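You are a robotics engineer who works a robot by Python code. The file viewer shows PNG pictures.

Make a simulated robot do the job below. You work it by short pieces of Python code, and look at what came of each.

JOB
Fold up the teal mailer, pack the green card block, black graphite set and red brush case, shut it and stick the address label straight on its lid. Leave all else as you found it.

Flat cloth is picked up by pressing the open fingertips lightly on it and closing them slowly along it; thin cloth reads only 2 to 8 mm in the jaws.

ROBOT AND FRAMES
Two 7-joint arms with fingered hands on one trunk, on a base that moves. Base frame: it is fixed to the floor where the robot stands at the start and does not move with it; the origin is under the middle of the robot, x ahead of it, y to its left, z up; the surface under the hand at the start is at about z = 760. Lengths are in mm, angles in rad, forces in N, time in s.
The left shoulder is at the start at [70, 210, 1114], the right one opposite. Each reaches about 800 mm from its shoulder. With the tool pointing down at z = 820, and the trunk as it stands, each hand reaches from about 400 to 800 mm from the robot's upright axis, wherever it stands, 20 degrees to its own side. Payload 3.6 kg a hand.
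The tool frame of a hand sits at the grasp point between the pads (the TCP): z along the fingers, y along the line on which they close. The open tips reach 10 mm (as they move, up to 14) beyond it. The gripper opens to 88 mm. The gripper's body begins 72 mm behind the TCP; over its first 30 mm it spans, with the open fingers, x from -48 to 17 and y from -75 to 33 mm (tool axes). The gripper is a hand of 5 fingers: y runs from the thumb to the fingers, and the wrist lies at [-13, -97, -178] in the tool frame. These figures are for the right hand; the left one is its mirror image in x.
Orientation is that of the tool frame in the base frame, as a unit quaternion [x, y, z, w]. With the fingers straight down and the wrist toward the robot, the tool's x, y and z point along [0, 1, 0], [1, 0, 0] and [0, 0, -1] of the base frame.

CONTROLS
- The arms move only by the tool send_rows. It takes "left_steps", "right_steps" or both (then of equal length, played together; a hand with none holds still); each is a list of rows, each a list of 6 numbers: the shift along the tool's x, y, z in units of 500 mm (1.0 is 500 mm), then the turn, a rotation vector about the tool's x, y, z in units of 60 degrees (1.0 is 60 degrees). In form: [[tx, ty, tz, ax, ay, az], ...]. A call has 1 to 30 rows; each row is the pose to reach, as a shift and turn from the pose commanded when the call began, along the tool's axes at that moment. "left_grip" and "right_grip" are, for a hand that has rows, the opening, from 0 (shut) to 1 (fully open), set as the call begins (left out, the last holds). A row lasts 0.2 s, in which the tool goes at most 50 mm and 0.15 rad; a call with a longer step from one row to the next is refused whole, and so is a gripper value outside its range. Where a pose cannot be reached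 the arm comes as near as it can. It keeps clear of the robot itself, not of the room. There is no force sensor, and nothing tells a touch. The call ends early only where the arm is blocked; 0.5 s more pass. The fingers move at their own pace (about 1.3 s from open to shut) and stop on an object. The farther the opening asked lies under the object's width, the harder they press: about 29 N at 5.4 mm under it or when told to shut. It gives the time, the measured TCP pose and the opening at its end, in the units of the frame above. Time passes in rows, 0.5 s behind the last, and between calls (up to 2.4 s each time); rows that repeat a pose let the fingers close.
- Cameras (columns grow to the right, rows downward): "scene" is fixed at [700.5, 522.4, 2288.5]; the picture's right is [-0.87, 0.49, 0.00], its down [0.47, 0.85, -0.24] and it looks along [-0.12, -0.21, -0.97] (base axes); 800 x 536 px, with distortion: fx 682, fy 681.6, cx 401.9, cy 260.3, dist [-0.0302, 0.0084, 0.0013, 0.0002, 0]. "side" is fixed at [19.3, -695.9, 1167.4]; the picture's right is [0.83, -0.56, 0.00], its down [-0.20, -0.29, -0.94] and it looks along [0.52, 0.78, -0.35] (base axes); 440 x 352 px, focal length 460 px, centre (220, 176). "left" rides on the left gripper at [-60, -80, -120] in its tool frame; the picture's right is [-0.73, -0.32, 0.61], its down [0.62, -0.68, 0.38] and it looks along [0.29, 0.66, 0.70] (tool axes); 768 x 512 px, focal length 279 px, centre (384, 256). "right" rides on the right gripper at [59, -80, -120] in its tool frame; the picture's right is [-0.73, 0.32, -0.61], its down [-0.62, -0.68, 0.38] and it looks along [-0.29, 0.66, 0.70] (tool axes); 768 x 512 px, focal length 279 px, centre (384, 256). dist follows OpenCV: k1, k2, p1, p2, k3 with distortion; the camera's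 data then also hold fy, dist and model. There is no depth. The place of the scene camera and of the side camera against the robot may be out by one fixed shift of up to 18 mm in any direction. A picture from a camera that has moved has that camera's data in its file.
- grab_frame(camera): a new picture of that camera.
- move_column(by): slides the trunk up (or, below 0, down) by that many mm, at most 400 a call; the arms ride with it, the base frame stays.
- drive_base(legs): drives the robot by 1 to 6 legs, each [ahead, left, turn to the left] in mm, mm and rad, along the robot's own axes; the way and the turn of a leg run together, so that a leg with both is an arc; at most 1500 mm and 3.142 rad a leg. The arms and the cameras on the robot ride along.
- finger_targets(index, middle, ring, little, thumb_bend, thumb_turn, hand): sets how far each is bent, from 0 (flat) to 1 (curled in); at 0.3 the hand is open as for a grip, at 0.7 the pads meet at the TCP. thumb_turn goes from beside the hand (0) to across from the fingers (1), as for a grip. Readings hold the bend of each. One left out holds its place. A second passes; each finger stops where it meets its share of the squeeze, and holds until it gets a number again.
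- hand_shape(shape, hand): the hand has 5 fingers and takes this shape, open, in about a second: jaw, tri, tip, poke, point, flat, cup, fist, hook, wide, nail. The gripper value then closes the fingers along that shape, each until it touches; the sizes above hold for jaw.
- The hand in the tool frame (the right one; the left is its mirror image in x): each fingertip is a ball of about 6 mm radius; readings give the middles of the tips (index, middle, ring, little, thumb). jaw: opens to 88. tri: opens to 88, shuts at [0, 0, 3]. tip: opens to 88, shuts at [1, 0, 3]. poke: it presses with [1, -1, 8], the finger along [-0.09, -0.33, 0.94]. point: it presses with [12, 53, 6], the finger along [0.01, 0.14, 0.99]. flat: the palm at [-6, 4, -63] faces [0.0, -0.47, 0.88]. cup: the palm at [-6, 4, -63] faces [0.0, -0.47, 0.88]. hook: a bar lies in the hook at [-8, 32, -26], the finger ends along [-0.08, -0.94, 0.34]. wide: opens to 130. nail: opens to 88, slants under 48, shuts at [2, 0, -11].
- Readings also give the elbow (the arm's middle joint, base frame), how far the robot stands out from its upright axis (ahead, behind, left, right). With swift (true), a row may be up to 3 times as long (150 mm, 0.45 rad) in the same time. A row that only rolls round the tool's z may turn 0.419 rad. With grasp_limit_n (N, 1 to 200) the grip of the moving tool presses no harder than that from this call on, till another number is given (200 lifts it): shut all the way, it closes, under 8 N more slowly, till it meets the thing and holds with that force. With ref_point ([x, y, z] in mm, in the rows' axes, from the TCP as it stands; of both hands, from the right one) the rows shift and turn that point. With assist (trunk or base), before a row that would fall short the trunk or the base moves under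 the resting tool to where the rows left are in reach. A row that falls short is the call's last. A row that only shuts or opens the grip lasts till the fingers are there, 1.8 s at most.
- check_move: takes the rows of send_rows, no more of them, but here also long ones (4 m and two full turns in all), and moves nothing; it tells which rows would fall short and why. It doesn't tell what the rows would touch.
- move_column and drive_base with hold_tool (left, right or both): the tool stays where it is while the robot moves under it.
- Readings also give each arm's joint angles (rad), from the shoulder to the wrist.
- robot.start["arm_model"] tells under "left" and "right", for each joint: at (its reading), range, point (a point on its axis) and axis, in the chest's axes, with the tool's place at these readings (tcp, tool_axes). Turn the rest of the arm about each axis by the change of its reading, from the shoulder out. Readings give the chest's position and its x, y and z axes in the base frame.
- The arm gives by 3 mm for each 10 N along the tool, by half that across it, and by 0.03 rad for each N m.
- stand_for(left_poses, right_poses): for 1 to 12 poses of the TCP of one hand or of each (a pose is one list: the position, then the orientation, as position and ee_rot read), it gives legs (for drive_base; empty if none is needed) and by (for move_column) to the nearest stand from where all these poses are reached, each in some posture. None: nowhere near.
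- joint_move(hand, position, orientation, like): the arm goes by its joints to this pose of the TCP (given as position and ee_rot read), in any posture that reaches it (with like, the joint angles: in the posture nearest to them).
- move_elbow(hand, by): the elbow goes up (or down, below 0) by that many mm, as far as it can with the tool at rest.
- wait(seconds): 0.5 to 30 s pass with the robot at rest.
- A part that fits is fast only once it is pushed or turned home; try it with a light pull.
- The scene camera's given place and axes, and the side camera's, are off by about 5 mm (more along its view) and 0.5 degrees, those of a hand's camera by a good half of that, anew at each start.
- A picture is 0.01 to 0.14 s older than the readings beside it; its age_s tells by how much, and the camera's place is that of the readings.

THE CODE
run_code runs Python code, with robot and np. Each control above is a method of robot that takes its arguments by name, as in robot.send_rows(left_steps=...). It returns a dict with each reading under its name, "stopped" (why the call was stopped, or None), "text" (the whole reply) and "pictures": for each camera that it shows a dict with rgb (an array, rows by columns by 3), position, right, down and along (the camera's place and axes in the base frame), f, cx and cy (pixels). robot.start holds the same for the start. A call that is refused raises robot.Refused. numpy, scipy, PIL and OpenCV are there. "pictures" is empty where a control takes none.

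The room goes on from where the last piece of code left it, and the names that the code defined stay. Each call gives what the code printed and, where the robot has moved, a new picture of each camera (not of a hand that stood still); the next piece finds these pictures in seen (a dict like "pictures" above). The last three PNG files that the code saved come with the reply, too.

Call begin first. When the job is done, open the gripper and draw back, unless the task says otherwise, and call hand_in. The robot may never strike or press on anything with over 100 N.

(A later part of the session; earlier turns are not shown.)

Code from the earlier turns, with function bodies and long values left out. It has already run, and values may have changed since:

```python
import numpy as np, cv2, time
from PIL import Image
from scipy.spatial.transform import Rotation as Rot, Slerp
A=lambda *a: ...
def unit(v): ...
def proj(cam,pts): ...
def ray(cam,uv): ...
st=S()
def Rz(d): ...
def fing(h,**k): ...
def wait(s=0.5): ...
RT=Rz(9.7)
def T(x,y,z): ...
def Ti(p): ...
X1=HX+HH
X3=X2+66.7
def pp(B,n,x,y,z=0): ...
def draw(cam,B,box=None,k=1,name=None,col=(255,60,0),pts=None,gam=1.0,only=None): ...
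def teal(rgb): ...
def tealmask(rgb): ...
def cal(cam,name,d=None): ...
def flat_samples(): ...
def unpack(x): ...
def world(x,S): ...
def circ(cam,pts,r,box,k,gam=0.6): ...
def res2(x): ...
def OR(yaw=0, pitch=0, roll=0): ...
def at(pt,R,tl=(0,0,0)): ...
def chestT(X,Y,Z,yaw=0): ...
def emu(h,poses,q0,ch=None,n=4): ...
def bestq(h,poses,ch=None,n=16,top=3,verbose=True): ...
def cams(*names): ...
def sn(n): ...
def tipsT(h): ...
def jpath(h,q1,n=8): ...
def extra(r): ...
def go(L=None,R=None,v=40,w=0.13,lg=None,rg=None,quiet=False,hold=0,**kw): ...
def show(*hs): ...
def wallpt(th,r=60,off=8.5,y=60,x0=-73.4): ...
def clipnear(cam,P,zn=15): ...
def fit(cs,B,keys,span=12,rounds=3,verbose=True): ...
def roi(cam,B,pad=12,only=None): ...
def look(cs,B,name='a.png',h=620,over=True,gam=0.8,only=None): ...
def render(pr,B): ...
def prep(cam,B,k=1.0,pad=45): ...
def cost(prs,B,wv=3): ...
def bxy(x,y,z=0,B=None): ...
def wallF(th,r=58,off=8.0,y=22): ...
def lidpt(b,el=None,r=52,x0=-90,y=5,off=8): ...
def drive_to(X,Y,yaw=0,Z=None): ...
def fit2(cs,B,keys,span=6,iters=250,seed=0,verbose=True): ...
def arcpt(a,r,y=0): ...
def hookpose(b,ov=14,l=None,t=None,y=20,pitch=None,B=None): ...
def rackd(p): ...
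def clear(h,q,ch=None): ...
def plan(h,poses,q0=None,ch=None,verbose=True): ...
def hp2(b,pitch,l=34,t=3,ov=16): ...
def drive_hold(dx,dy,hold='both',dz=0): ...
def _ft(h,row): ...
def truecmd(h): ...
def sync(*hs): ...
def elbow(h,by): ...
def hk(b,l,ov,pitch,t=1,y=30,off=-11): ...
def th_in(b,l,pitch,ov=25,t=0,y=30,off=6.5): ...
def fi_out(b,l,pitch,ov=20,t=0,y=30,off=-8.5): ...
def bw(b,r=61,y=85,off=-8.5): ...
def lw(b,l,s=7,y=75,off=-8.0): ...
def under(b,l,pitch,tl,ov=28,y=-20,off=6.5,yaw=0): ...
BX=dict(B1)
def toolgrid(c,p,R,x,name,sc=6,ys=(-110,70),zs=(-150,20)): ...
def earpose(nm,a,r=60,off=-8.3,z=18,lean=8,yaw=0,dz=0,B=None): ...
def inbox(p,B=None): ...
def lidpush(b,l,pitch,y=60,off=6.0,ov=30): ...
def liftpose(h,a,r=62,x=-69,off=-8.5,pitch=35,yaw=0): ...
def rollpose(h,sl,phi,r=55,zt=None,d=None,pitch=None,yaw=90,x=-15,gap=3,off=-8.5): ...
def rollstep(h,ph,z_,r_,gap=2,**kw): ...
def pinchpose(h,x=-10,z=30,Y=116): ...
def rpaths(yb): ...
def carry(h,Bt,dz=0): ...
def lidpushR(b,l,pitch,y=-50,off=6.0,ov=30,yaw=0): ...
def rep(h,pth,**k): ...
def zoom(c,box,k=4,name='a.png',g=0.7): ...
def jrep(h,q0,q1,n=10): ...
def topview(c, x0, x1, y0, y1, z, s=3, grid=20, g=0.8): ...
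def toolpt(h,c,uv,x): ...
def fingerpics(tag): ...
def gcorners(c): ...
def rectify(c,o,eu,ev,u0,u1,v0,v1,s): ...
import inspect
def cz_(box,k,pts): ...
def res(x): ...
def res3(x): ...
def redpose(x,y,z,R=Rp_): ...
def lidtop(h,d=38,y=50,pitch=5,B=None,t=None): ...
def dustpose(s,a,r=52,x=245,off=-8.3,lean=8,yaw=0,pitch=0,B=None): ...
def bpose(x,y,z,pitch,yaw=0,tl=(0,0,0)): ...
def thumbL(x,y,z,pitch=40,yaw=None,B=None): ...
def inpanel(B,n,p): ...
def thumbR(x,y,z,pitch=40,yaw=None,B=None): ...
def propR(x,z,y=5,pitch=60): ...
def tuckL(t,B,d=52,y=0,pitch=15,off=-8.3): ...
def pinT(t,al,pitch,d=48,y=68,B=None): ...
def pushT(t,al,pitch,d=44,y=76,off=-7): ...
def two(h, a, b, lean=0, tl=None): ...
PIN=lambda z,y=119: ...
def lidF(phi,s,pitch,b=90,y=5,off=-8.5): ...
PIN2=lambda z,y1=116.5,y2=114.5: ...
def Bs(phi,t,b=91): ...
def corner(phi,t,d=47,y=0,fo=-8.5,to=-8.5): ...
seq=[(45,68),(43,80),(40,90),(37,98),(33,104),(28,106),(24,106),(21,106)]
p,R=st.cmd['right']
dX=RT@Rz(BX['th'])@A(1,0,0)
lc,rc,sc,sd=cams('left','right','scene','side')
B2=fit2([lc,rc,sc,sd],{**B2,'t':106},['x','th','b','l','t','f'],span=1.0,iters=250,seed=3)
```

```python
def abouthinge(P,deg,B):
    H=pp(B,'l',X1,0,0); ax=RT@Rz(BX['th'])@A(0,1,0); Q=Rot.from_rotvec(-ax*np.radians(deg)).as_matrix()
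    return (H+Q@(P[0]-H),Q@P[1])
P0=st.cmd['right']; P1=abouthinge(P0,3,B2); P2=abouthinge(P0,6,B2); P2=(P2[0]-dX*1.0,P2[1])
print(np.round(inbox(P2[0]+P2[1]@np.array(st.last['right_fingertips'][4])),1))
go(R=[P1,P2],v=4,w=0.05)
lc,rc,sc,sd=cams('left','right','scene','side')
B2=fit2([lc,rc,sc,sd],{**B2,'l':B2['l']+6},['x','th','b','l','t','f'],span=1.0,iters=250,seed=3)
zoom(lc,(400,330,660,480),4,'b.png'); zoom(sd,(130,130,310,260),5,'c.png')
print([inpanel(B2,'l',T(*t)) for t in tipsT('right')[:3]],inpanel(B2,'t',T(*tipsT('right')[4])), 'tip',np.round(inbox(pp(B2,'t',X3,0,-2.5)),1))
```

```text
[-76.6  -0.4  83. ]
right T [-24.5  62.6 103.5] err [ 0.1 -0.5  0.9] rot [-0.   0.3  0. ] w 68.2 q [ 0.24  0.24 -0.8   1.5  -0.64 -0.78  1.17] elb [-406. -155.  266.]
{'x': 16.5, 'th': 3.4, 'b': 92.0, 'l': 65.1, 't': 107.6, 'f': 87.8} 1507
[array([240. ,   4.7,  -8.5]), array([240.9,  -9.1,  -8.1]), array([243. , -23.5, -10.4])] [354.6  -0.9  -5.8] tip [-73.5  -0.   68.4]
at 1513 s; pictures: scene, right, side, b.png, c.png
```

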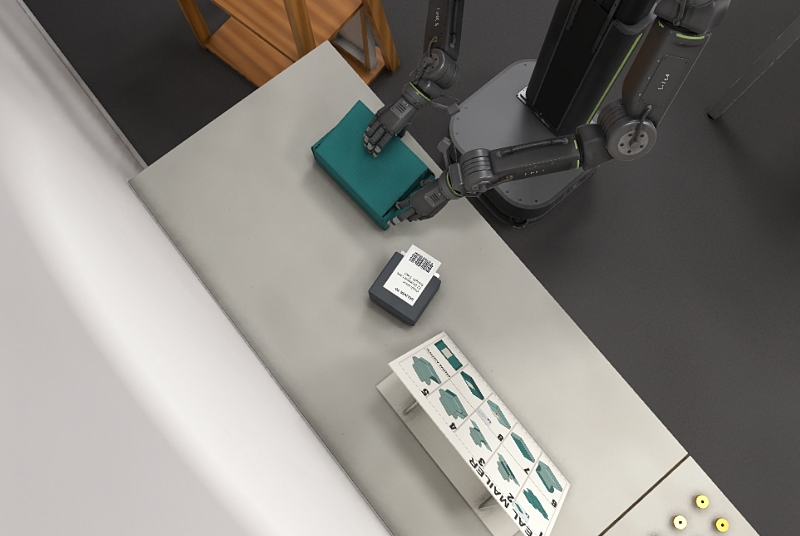

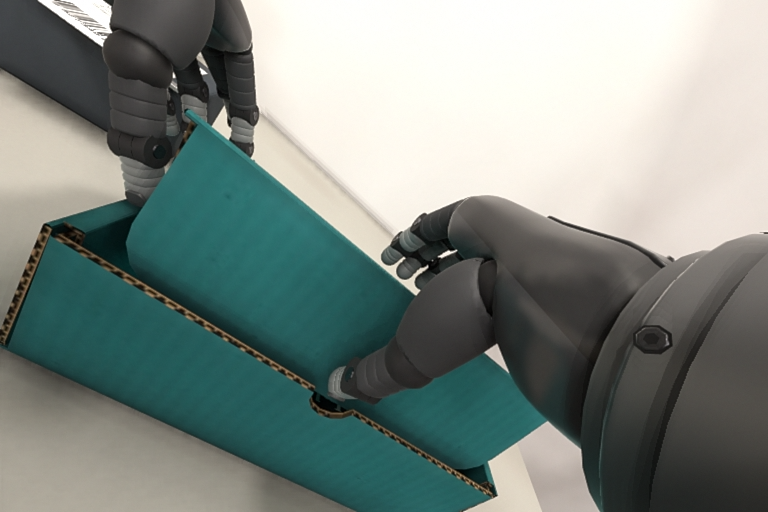

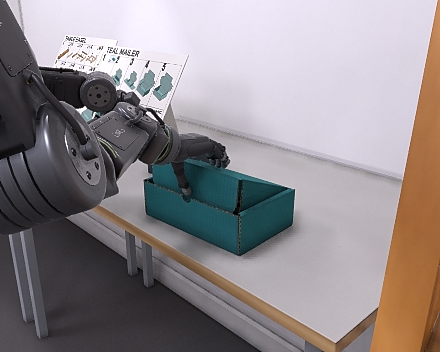

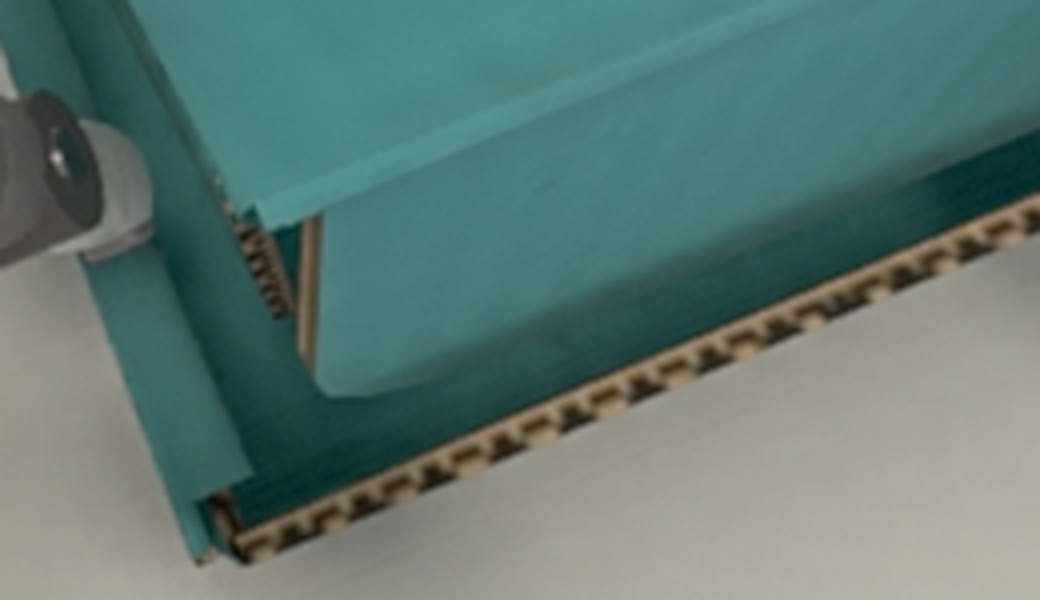

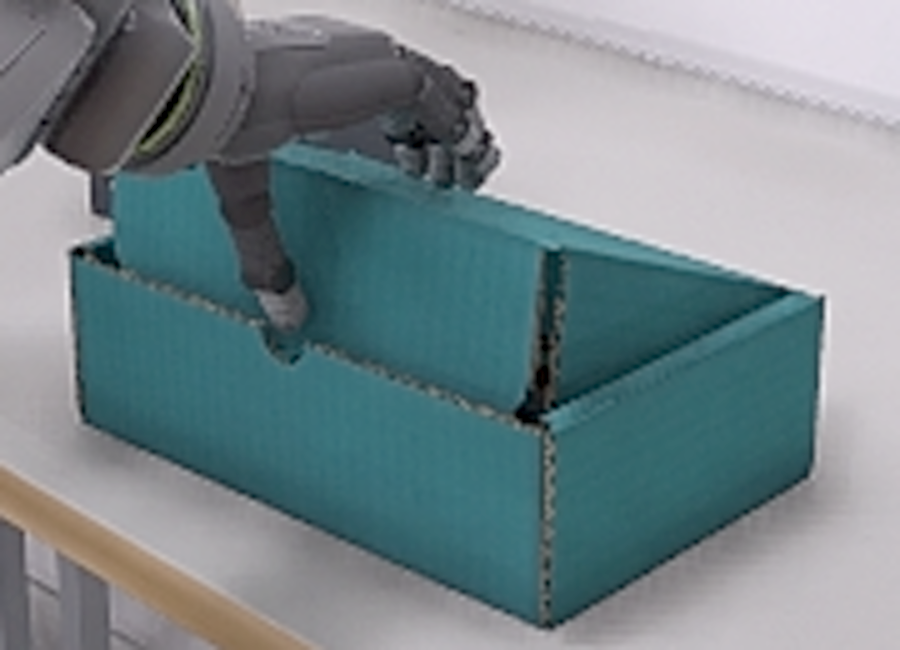

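```python
go(R=abouthinge(st.cmd['right'],1.5,B2),v=3,quiet=True)
fing('right',thumb_bend=0.15); print(st.last['right_fingertips'])
tpR2=np.array(st.last['right_fingertips']); FM=(tpR2[0]+tpR2[1])/2
def lidM(phi,s,pitch,y=-2,off=-8.5,b=91.5): return at(Ti(pp(Bs(phi,90,b),'l',X1+s,y,off)),OR(BX['th'],pitch),FM)
p,R=st.cmd['right']; print('now pitch',np.degrees(np.arcsin((RT.T@R[:,1])[2])), Ti(p), Ti(lidM(21.5,90,30)[0]))
for P in (lidM(17,92,22),lidM(12,95,16),lidM(0,100,10)): print(np.round(inbox(P[0]+P[1]@tpR2[4])))
go(R=[lidM(17,92,22),lidM(12,95,16)],v=5,w=0.06)
lc,rc,sc,sd=cams('left','right','scene','side')
B2=fit2([lc,rc,sc,sd],Bs(12,96,91),['x','th','b','l','f'],span=1.5,iters=250,seed=3)
zoom(sd,(130,130,310,260),5,'c.png')
```

```text
[[5.1, 39.8, 3.3], [-8.6, 39.7, 2.5], [-23.1, 39.3, -0.1], [-36.2, 38.5, -12.1], [-4.4, -60.7, -4.1]]
now pitch 28.39488073352475 [-25.3   63.09  99.58] [-23.83  62.82  99.31]
[-106.   -5.   80.]
[-114.   -5.   83.]
[-125.   -5.   74.]
right T [-38.2  62.2  96.5] err [-0.7  0.2  0.8] rot [-0.1 -0.   0.1] w 89.0 q [ 0.27  0.25 -0.81  1.55 -0.36 -0.92  0.99] elb [-395. -160.  269.]
{'x': 16.8, 'th': 3.4, 'b': 91.7, 'l': 73.0, 'f': 89.6} 1317
at 1516 s; pictures: scene, right, side, c.png
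```

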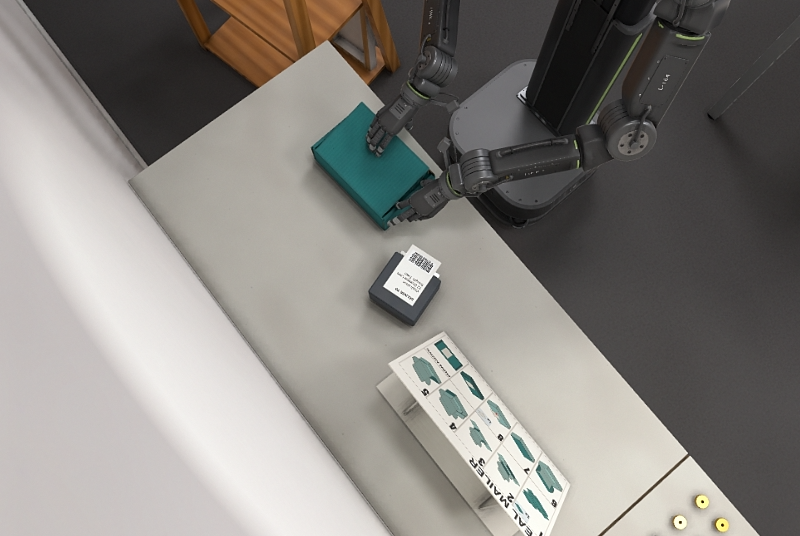

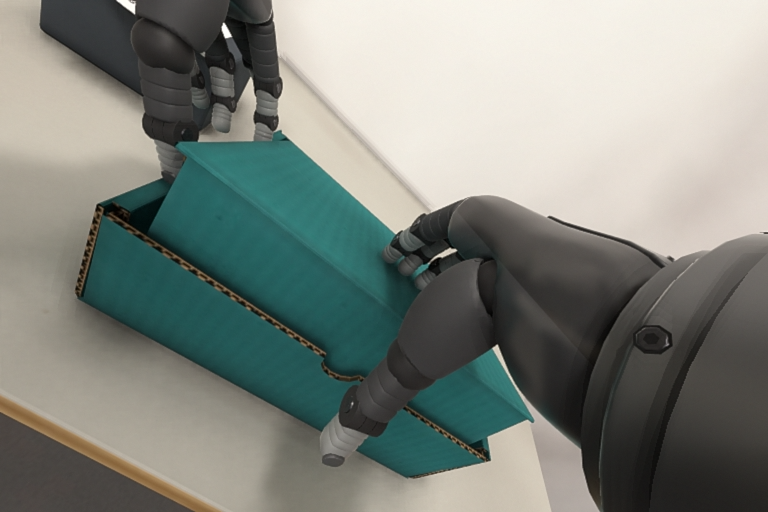

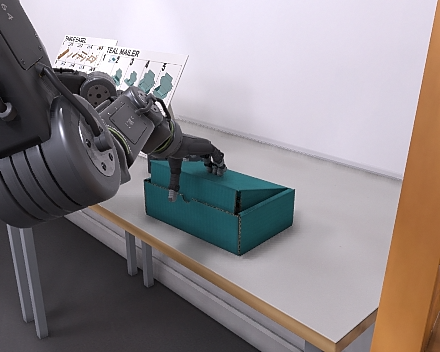

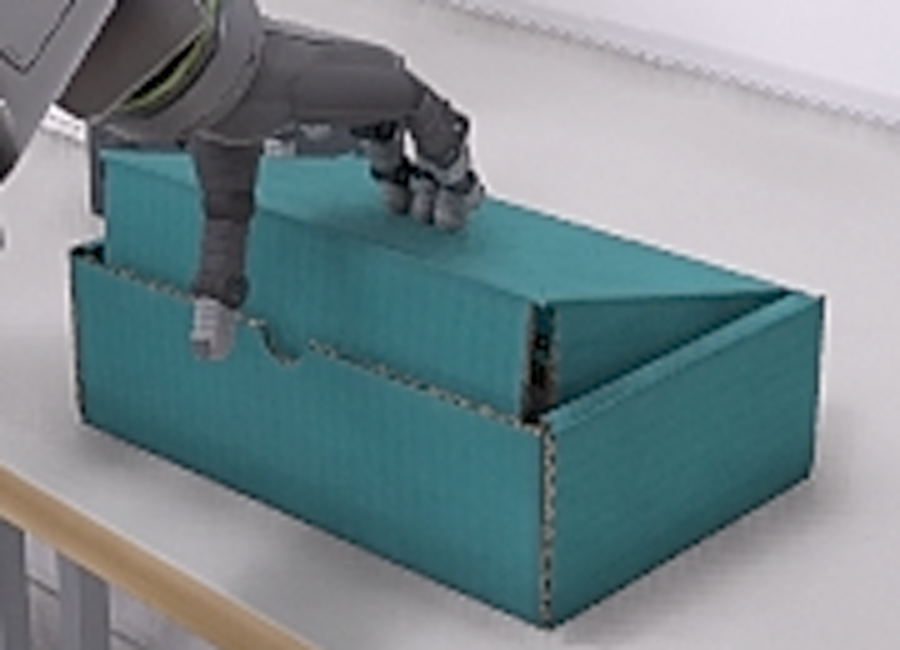

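```python
p,R=st.cmd['left']
go(L=[(p+RT@A(0,4,10),R),(p+RT@A(-25,25,45),R)],v=10,quiet=True)
go(R=[lidM(8,102,13),lidM(4,110,10),lidM(1,115,9)],v=5,w=0.06)
print([np.round(inbox(T(*t)),1) for t in tipsT('right')])
go(R=[lidM(-1.5,115,9)],v=2); wait(.5); show('right')
print([np.round(inbox(T(*t)),1) for t in tipsT('right')])
lc,rc,sc,sd=cams('left','right','scene','side')
zoom(sd,(130,140,310,270),5,'c.png')
```

```text
right T [-62.8  62.1  83.2] err [-1.   1.5  0.3] rot [ 0.  -0.1  0. ] w 86.7 q [ 0.26  0.26 -0.81  1.58 -0.25 -1.01  0.92] elb [-397. -161.  274.]
[array([-40.3,   6.4,  86.9]), array([-39. ,  -8.5,  87.3]), array([-40.5, -21.5,  89.3]), array([-43.8, -34.9, 101.2]), array([-140.9,   -1.1,   77.7])]
right T [-63.   60.7  79.6] err [-0.8  0.1  1.7] rot [ 0.  -0.1  0. ] w 86.7 q [ 0.26  0.26 -0.81  1.56 -0.25 -1.    0.93] elb [-397. -161.  274.]
right T [-62.9  60.6  79.6] err [-0.7  0.   1.7] rot [ 0.  -0.1  0. ] w 86.6 q [ 0.26  0.26 -0.81  1.56 -0.25 -1.    0.93] elb [-397. -161.  274.]
[array([-40.4,   4.9,  83.3]), array([-39.2, -10. ,  83.7]), array([-40.6, -23. ,  85.7]), array([-43.9, -36.4,  97.6]), array([-141. ,   -2.6,   74.1])]
at 1522 s; pictures: scene, right, left, side, c.png
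```

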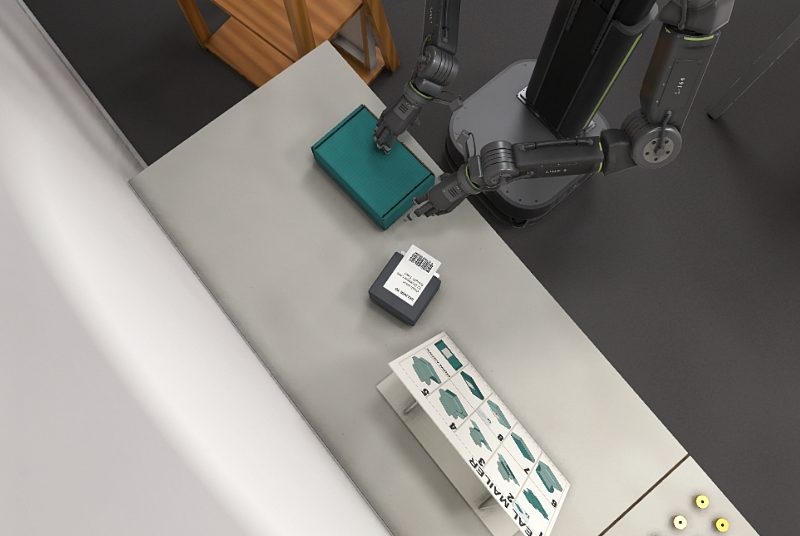

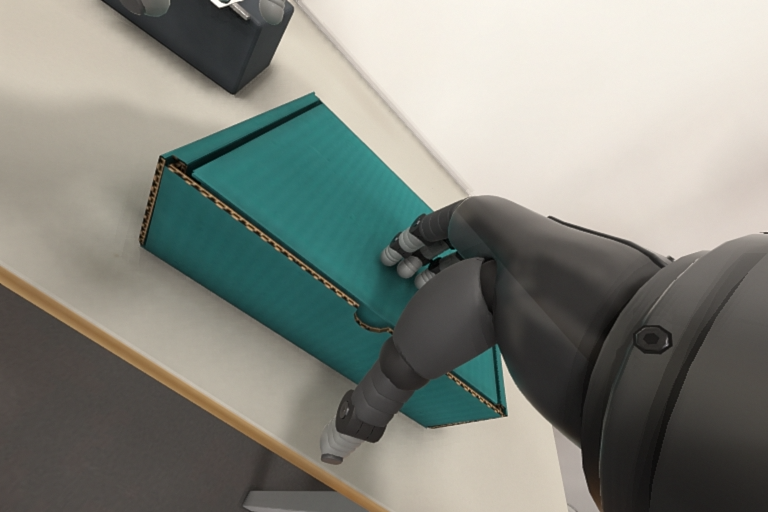

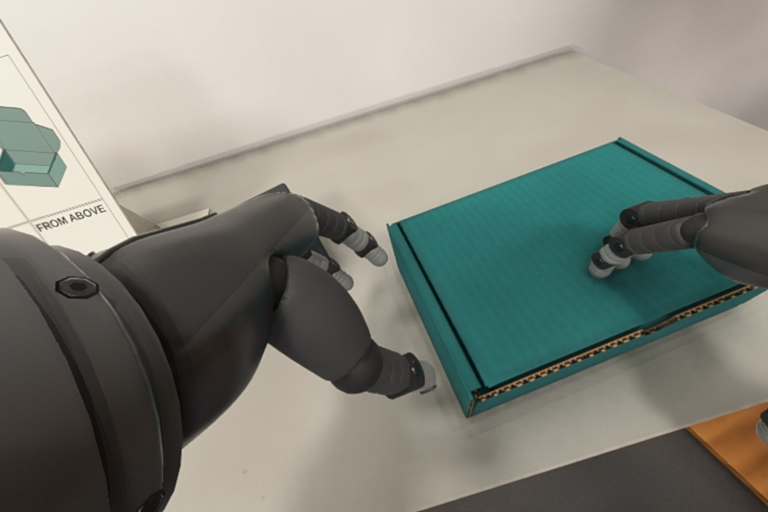

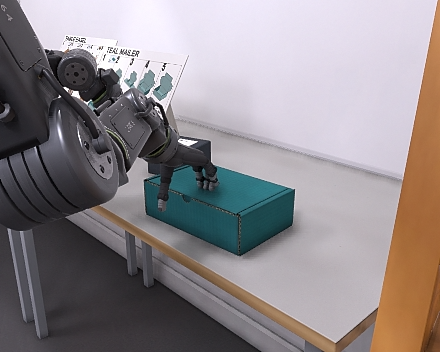

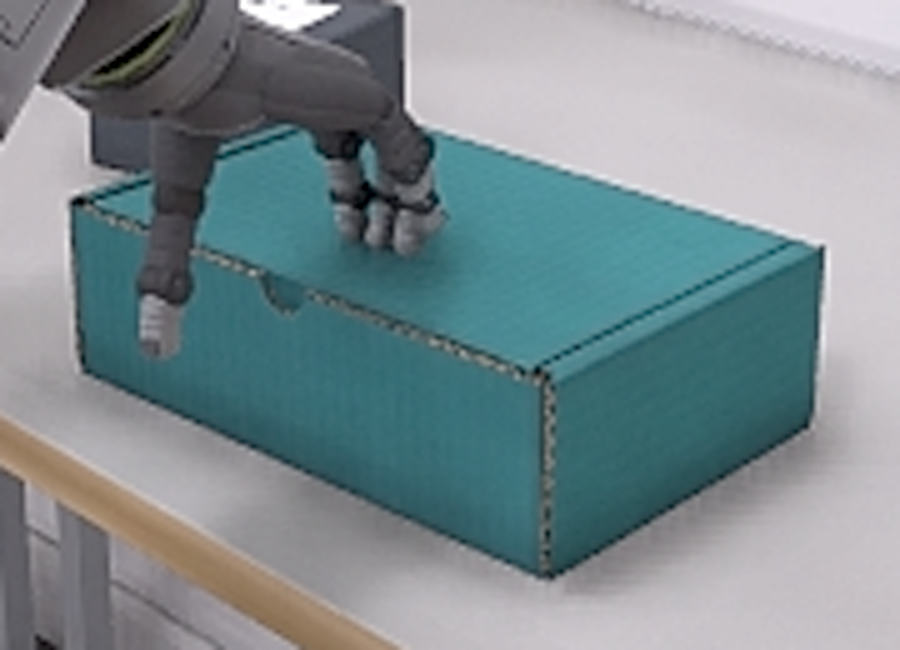

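```python
wait(3)
c0=cams('left','side')
go(R=[lidM(6,115,9),lidM(14,118,12)],v=4,quiet=True); wait(2)
lc,rc,sc,sd=cams('left','right','scene','side')
B2=fit2([lc,rc,sc,sd],{**Bs(1,90,91),'f':89},['x','y','th','b','l','f'],span=1.0,iters=250,seed=3)
Image.fromarray(np.vstack([zoom(c0[1],(130,160,310,265),5,None),zoom(sd,(130,160,310,265),5,None)])).save('c.png')
```

```text
{'x': 16.8, 'y': 66.0, 'th': 3.7, 'b': 94.0, 'l': 87.9, 'f': 92.4} 50
at 1528 s; pictures: scene, right, side, c.png
```

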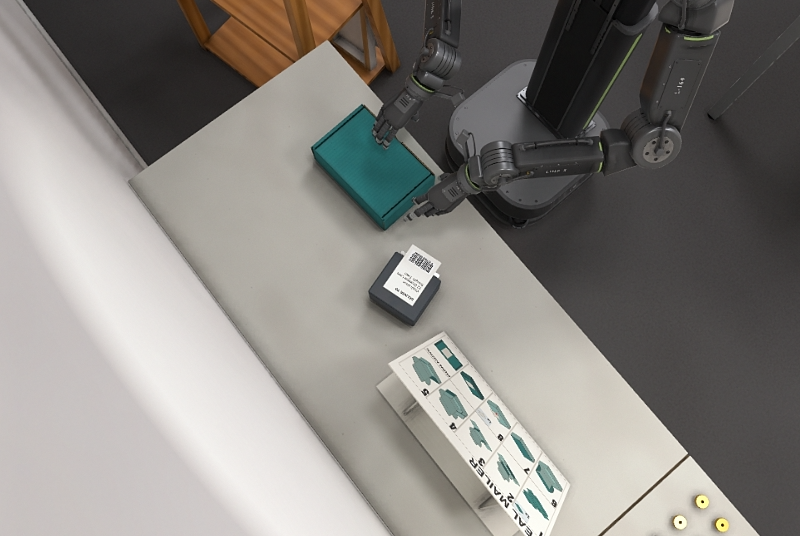

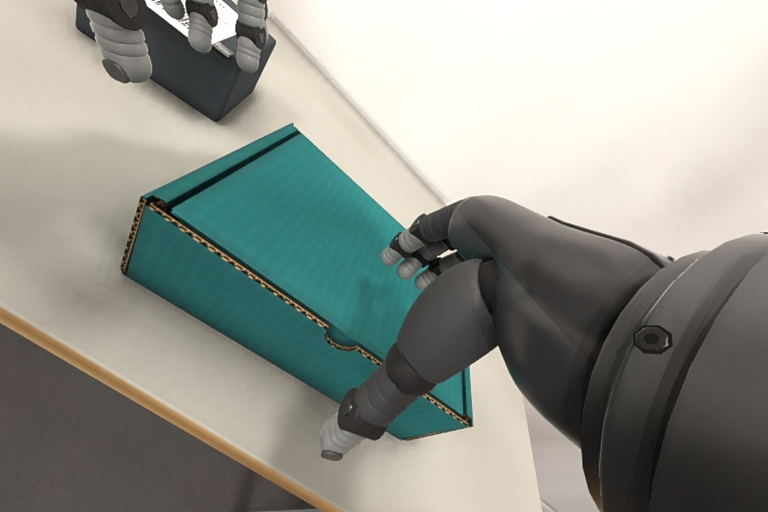

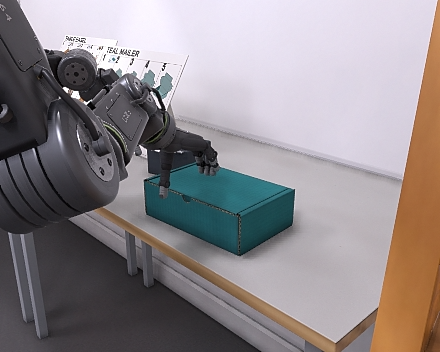

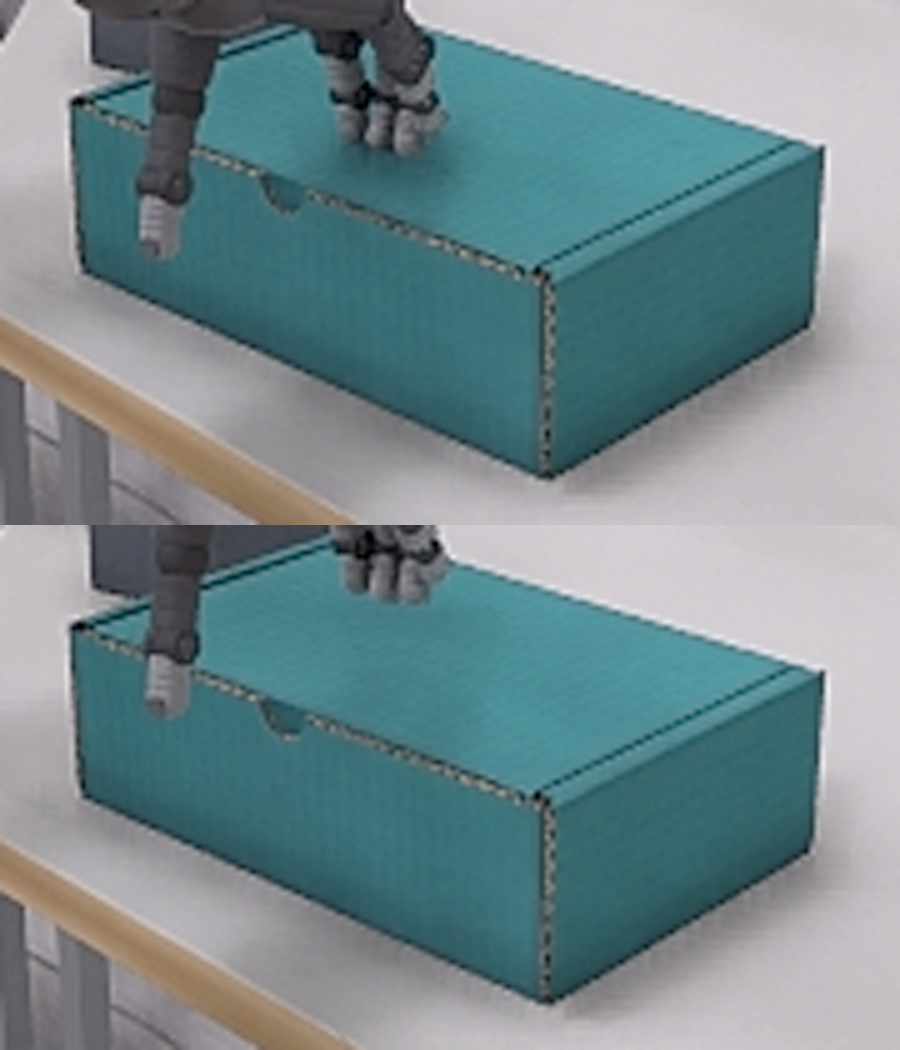

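```python
BX.update({'x':16.8,'y':66,'th':3.6,'b':91,'l':90,'t':90,'f':90})
go(R=[bpose(-120,-90,190,25)],v=25,quiet=True,rg=0.8)
go(L=[(T(-70,260,160),OR(8,25)),(T(-40,400,150),OR(16,35))],lg=1.0,v=25)
lc,rc,sc,sd=cams('left','right','scene','side'); LV1=lc
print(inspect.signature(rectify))
```

```text
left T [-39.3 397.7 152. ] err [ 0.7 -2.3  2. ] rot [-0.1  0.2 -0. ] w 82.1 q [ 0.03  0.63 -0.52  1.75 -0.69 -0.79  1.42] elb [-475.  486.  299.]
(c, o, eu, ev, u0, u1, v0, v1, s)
at 1533 s; pictures: scene, right, left, side
```

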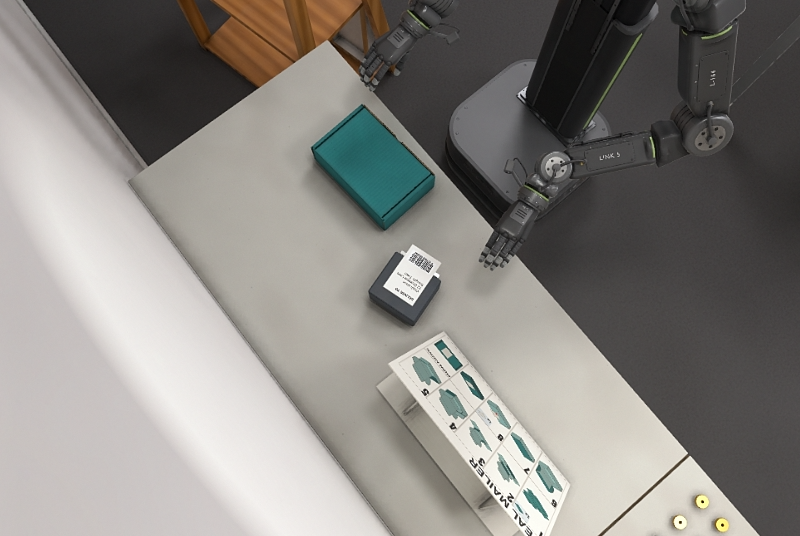

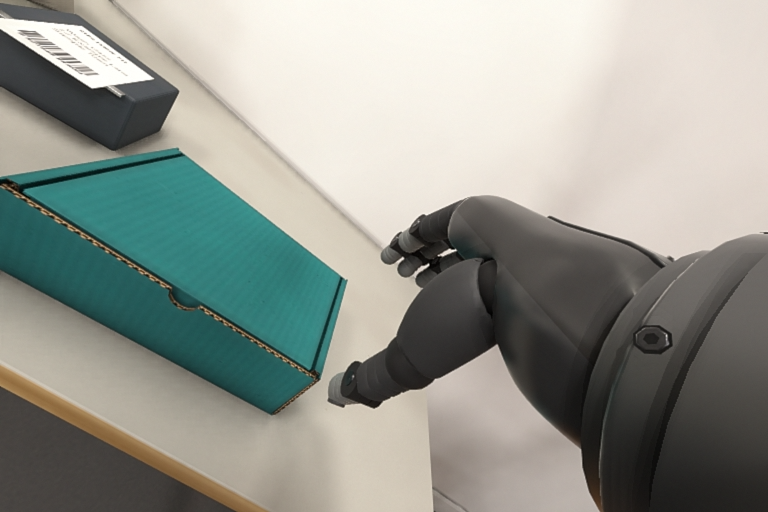

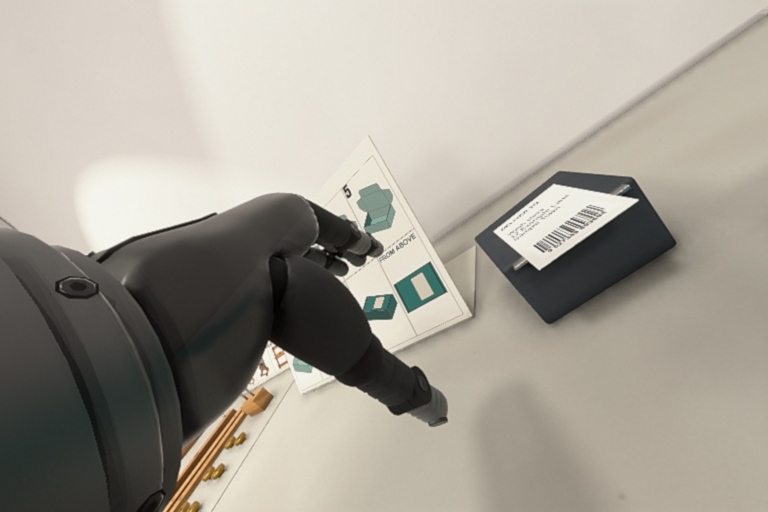

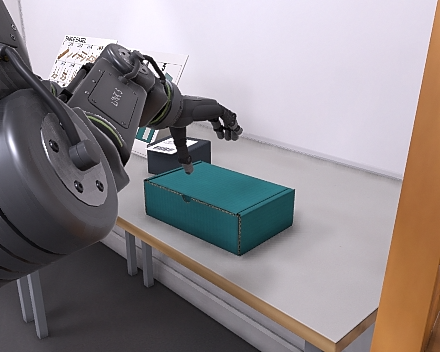

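```python
pth=[(T(0,520,150),OR(12,40)),(T(45,620,120),OR(8,42))]
o=rep('left',pth)
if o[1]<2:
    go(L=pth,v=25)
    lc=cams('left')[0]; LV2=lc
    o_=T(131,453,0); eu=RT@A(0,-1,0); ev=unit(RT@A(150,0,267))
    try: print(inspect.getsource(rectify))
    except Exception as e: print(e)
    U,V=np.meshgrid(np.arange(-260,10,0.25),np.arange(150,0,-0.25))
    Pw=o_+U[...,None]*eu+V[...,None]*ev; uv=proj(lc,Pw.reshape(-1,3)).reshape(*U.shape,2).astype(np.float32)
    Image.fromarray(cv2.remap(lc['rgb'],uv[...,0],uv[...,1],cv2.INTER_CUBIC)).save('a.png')
```

```text
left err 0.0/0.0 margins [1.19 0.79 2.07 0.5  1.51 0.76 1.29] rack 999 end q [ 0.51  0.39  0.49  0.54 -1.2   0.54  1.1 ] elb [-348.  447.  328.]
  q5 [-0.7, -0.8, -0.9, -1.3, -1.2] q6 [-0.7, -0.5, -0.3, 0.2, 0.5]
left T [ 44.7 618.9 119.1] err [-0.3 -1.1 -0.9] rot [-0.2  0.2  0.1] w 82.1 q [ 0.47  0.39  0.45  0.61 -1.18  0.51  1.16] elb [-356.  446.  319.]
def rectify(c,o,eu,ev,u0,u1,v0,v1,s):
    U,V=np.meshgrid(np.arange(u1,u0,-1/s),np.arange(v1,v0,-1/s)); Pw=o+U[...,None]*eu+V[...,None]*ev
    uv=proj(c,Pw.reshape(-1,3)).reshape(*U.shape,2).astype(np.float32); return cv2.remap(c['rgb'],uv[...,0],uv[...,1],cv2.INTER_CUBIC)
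at 1536 s; pictures: scene, left, side, a.png
```

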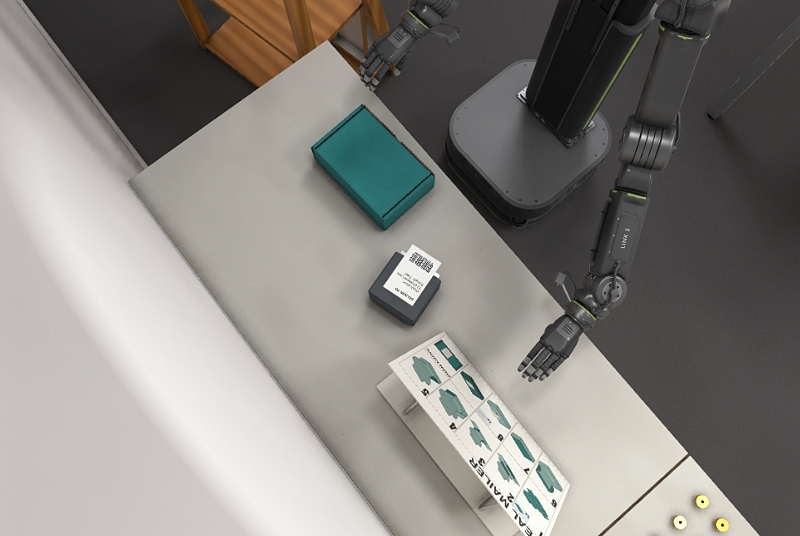

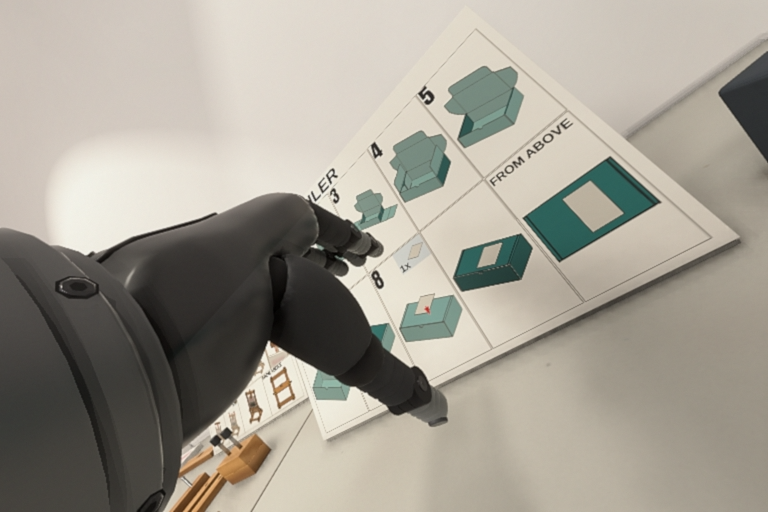

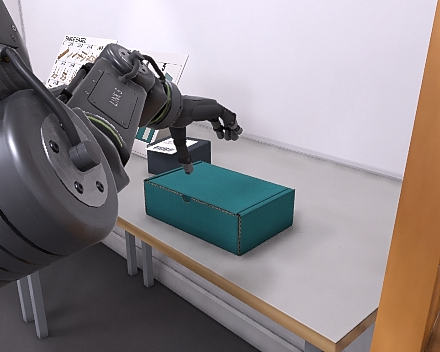

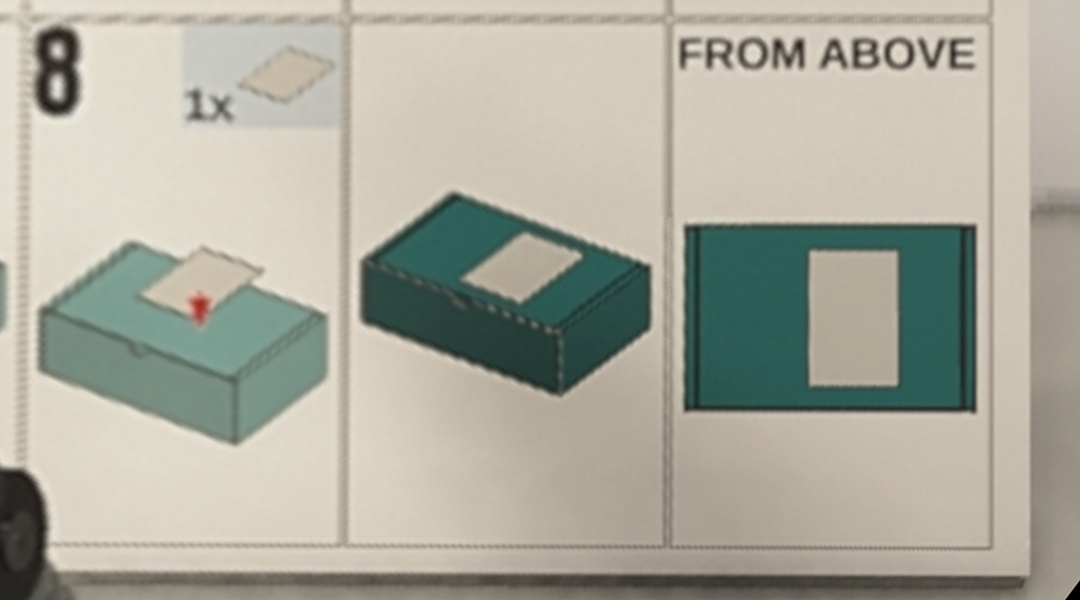

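```python
go(L=[(T(-10,520,150),OR(12,40)),(T(-50,400,170),OR(16,45))],v=30,quiet=True)
go(R=bpose(-120,-90,230,25),quiet=True)
drive_to(-560,130,0,Z=505)
pth=[(T(-10,330,115),OR(16,52))]
rep('left',pth); go(L=pth,v=20,lg=0.4)
lc,rc,sc,sd=cams('left','right','scene','side'); LV3=lc
zoom(lc,(400,120,700,340),3,'a.png',g=1.0); zoom(sc,(355,230,455,335),8,'b.png',g=1.0)
```

```text
[]
chest [-556.66  131.77  505.5 ] 1.1289023279725594
left T [-39.6 424.7 121.7] err [-0.1 -0.2  0.5] rot [-0.   0.1  0.1] w 82.1 q [-0.09  0.57 -0.43  1.78 -1.02 -0.73  1.59] elb [-492.  496.  241.]
right T [-86.6  -3.3 175.6] err [-0.4 -0.  -0.8] rot [0.1 0.  0.1] w 71.6 q [ 0.08  0.63 -0.67  2.22 -0.28 -1.1   0.95] elb [-439. -245.  250.]
left err 0.0/0.0 margins [1.13 0.71 2.01 0.81 1.49 0.61 1.28] rack 999 end q [ 0.04  0.31 -0.56  1.58 -1.38 -0.8   1.72] elb [-458.  421.  210.]
  q5 [-1.2, -1.4] q6 [-0.8, -0.8]
left T [-10.5 331.2 111.6] err [-0.5  1.2 -3.4] rot [-0.   0.3 -0.2] w 35.1 q [ 0.03  0.3  -0.56  1.58 -1.38 -0.8   1.71] elb [-460.  422.  210.]
at 1545 s; pictures: scene, right, left, side, a.png, b.png
```

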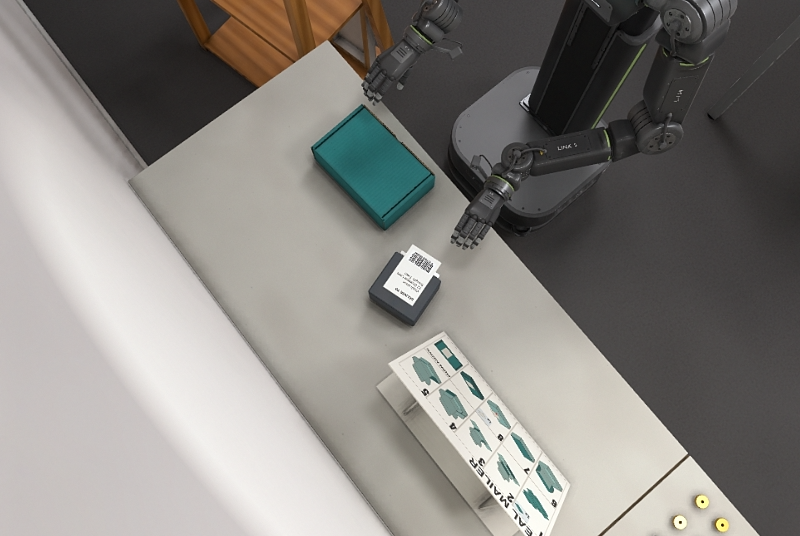

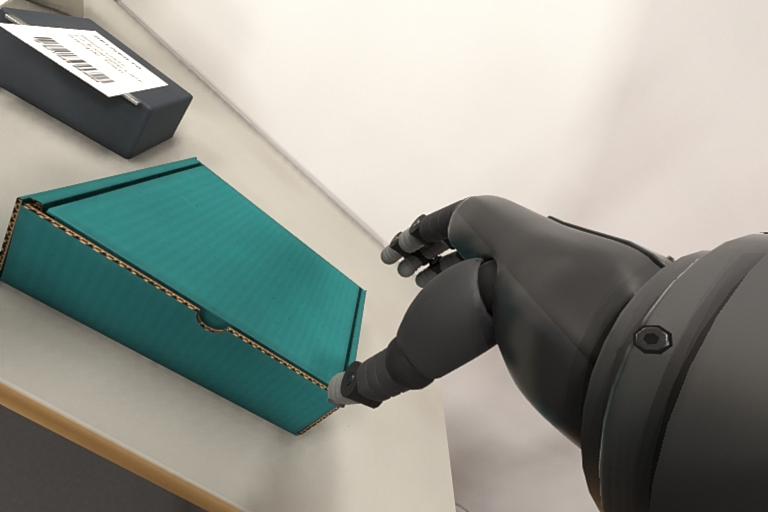

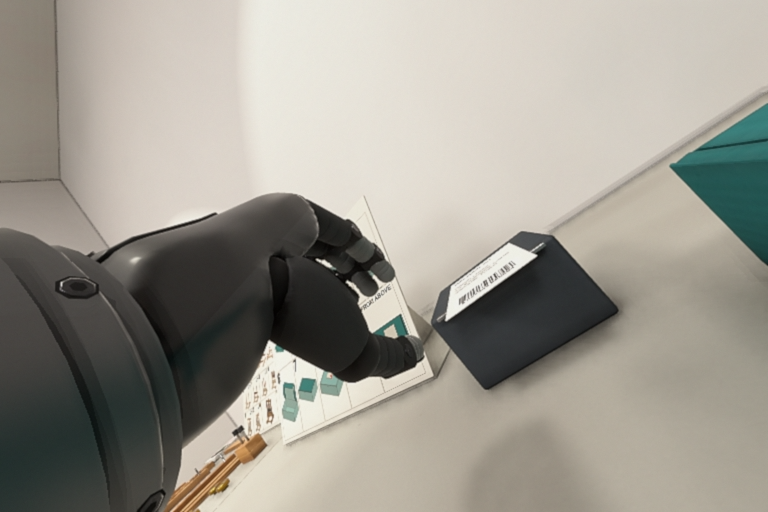

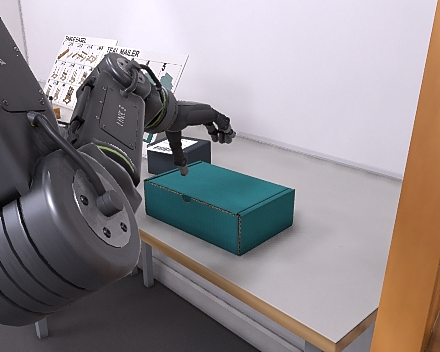

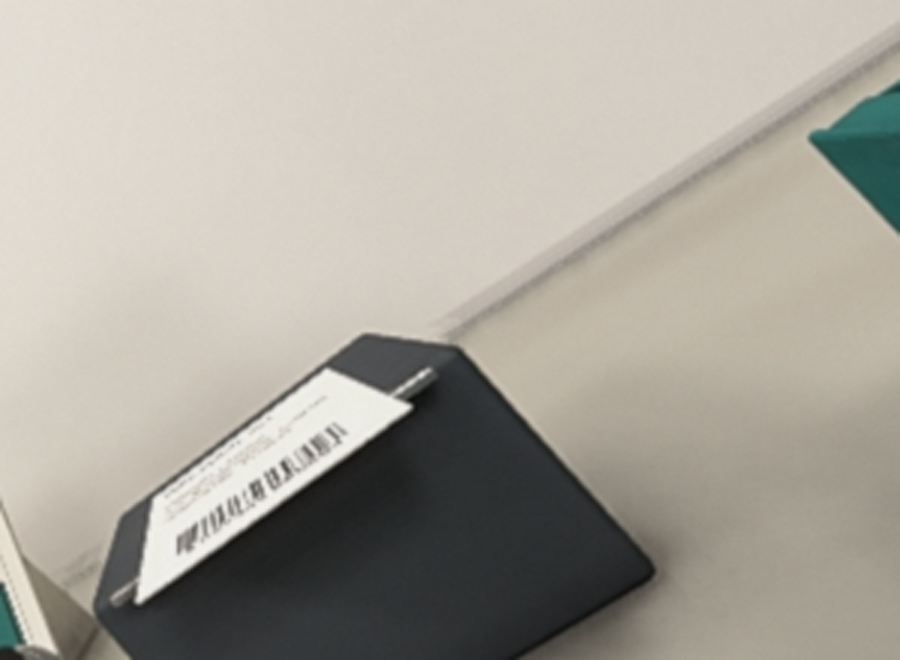

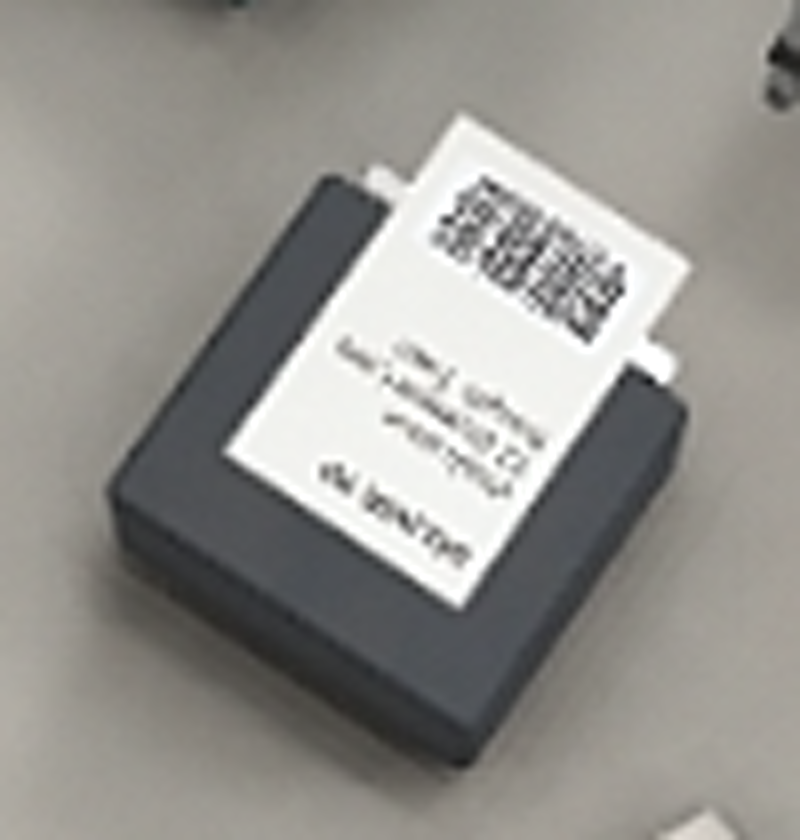

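```python
def triN(obs):
    M=np.zeros((3,3)); v=np.zeros(3)
    for c,uv in obs:
        d=unit(np.array(ray(c,uv)).reshape(-1,3)[-1]); P=np.eye(3)-np.outer(d,d); w=1/np.linalg.norm(np.array(c['position'])-T(100,300,77))**2*c['f']**2
        M+=w*P; v+=w*P@np.array(c['position'])
    p=np.linalg.solve(M,v); return np.round(Ti(p),1),[np.round(proj(c,p[None])[0]-np.array(uv),1) for c,uv in obs]
l3=dict(zip(['FL','FR','BR','BL','barL','barR'],cz_((400,120),3,[(136,604),(414,406),(328,367),(155,497),(113,601),(436,373)])))
s_=dict(zip(['FR','FL','BL','BR','barR','barL'],cz_((355,230),8,[(461,110),(694,266),(461,613),(223,453),(368,176),(672,370)])))
l1={'FL':(539,270.5),'FR':(639,199),'BR':(554,183),'BL':(493,231),'barL':(514,269),'barR':(629,186)}
r_={'FR':(108.5,96.5),'BR':(168,85.5),'barR':(138.5,103)}
for k in ['FL','FR','BR','BL','barL','barR']:
    obs=[(LV3,l3[k]),(sc,s_[k]),(LV1,l1[k])]+([(rc,r_[k])] if k in r_ else [])
    print(k,*triN(obs))
```

```text
FL [ 48.1 344.5  77.1] [array([0.1, 0.2]), array([1. , 0.5]), array([ 0.3, -0.7])]
FR [ 70.2 271.   77.3] [array([-0.2, -0.1]), array([0.5, 0.9]), array([ 1.3, -0.1]), array([ 0.5, -0.3])]
BR [179.5 302.8  78. ] [array([-0. ,  0.1]), array([0.4, 0.3]), array([0.6, 0.2]), array([ 0.9, -0.8])]
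BL [158.8 376.4  78. ] [array([-0.4,  0.3]), array([0. , 0.4]), array([ 0.6, -0.5])]
barL [ 70.4 363.2  75.1] [array([0.2, 0.2]), array([1.4, 0.7]), array([ 0.4, -0.9])]
barR [100.  267.3  74.2] [array([-0.2, -0.2]), array([0.5, 0.2]), array([-0.2, -0. ]), array([0.5, 1.3])]
at 1545 s; pictures: none, as the robot has not moved
```

```python
LF=A(59.15,307.75,77.3); LYAW=16.1
def lab(u,z,pitch,v=0): return (T(*(LF+Rz(LYAW)@A(u,v,z))),OR(LYAW,pitch))
def inlab(p): return np.round(Rz(-LYAW)@(Ti(p)-LF),1)
pth=[lab(-35,12,56,-3),lab(-10,6,57,-3)]
rep('left',pth+[lab(11,6,57,-3),lab(45,85,45,-3)])
go(L=pth,v=12,lg=0.32,grasp_limit_n=200); 
print([inlab(T(*t)) for t in tipsT('left')])
go(L=lab(11.5,5.5,57,-3),v=5)
print([inlab(T(*t)) for t in tipsT('left')])
lc,rc=cams('left','right'); zoom(lc,(320,220,560,400),4,'a.png',g=.8); zoom(rc,(0,0,220,170),4,'b.png',g=.8)
```

```text
left err 0.0/0.0 margins [1.34 0.51 1.91 0.96 1.19 0.56 0.87] rack 999 end q [ 0.34  0.11 -0.39  1.36 -1.01 -0.65  1.26] elb [-365.  367.  227.]
  q5 [-1.6, -1.7, -1.7, -1.4, -1.0] q6 [-0.9, -0.9, -0.8, -0.7, -0.7]
left T [ 50.4 302.9  82.7] err [-0.   0.9 -0.6] rot [0.1 0.  0.2] w 28.4 q [ 0.28  0.17 -0.67  1.1  -1.65 -0.87  2.08] elb [-385.  378.  219.]
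[array([ 3.7, -7.8, 20.6]), array([ 4.4,  7.1, 19.9]), array([ 1.9, 20.2, 23.2]), array([-6.5, 34. , 29.8]), array([-19.5,  -1.9, -13.7])]
left T [ 72.4 310.   81.2] err [ 1.3  2.  -1.6] rot [0.1 0.  0.2] w 28.4 q [ 0.35  0.15 -0.68  1.   -1.66 -0.85  2.13] elb [-367.  375.  228.]
[array([26.8, -7. , 19.1]), array([27.5,  7.9, 18.4]), array([25. , 20.9, 21.7]), array([16.6, 34.7, 28.3]), array([  3.6,  -1.2, -15.2])]
at 1548 s; pictures: scene, left, side, a.png, b.png
```

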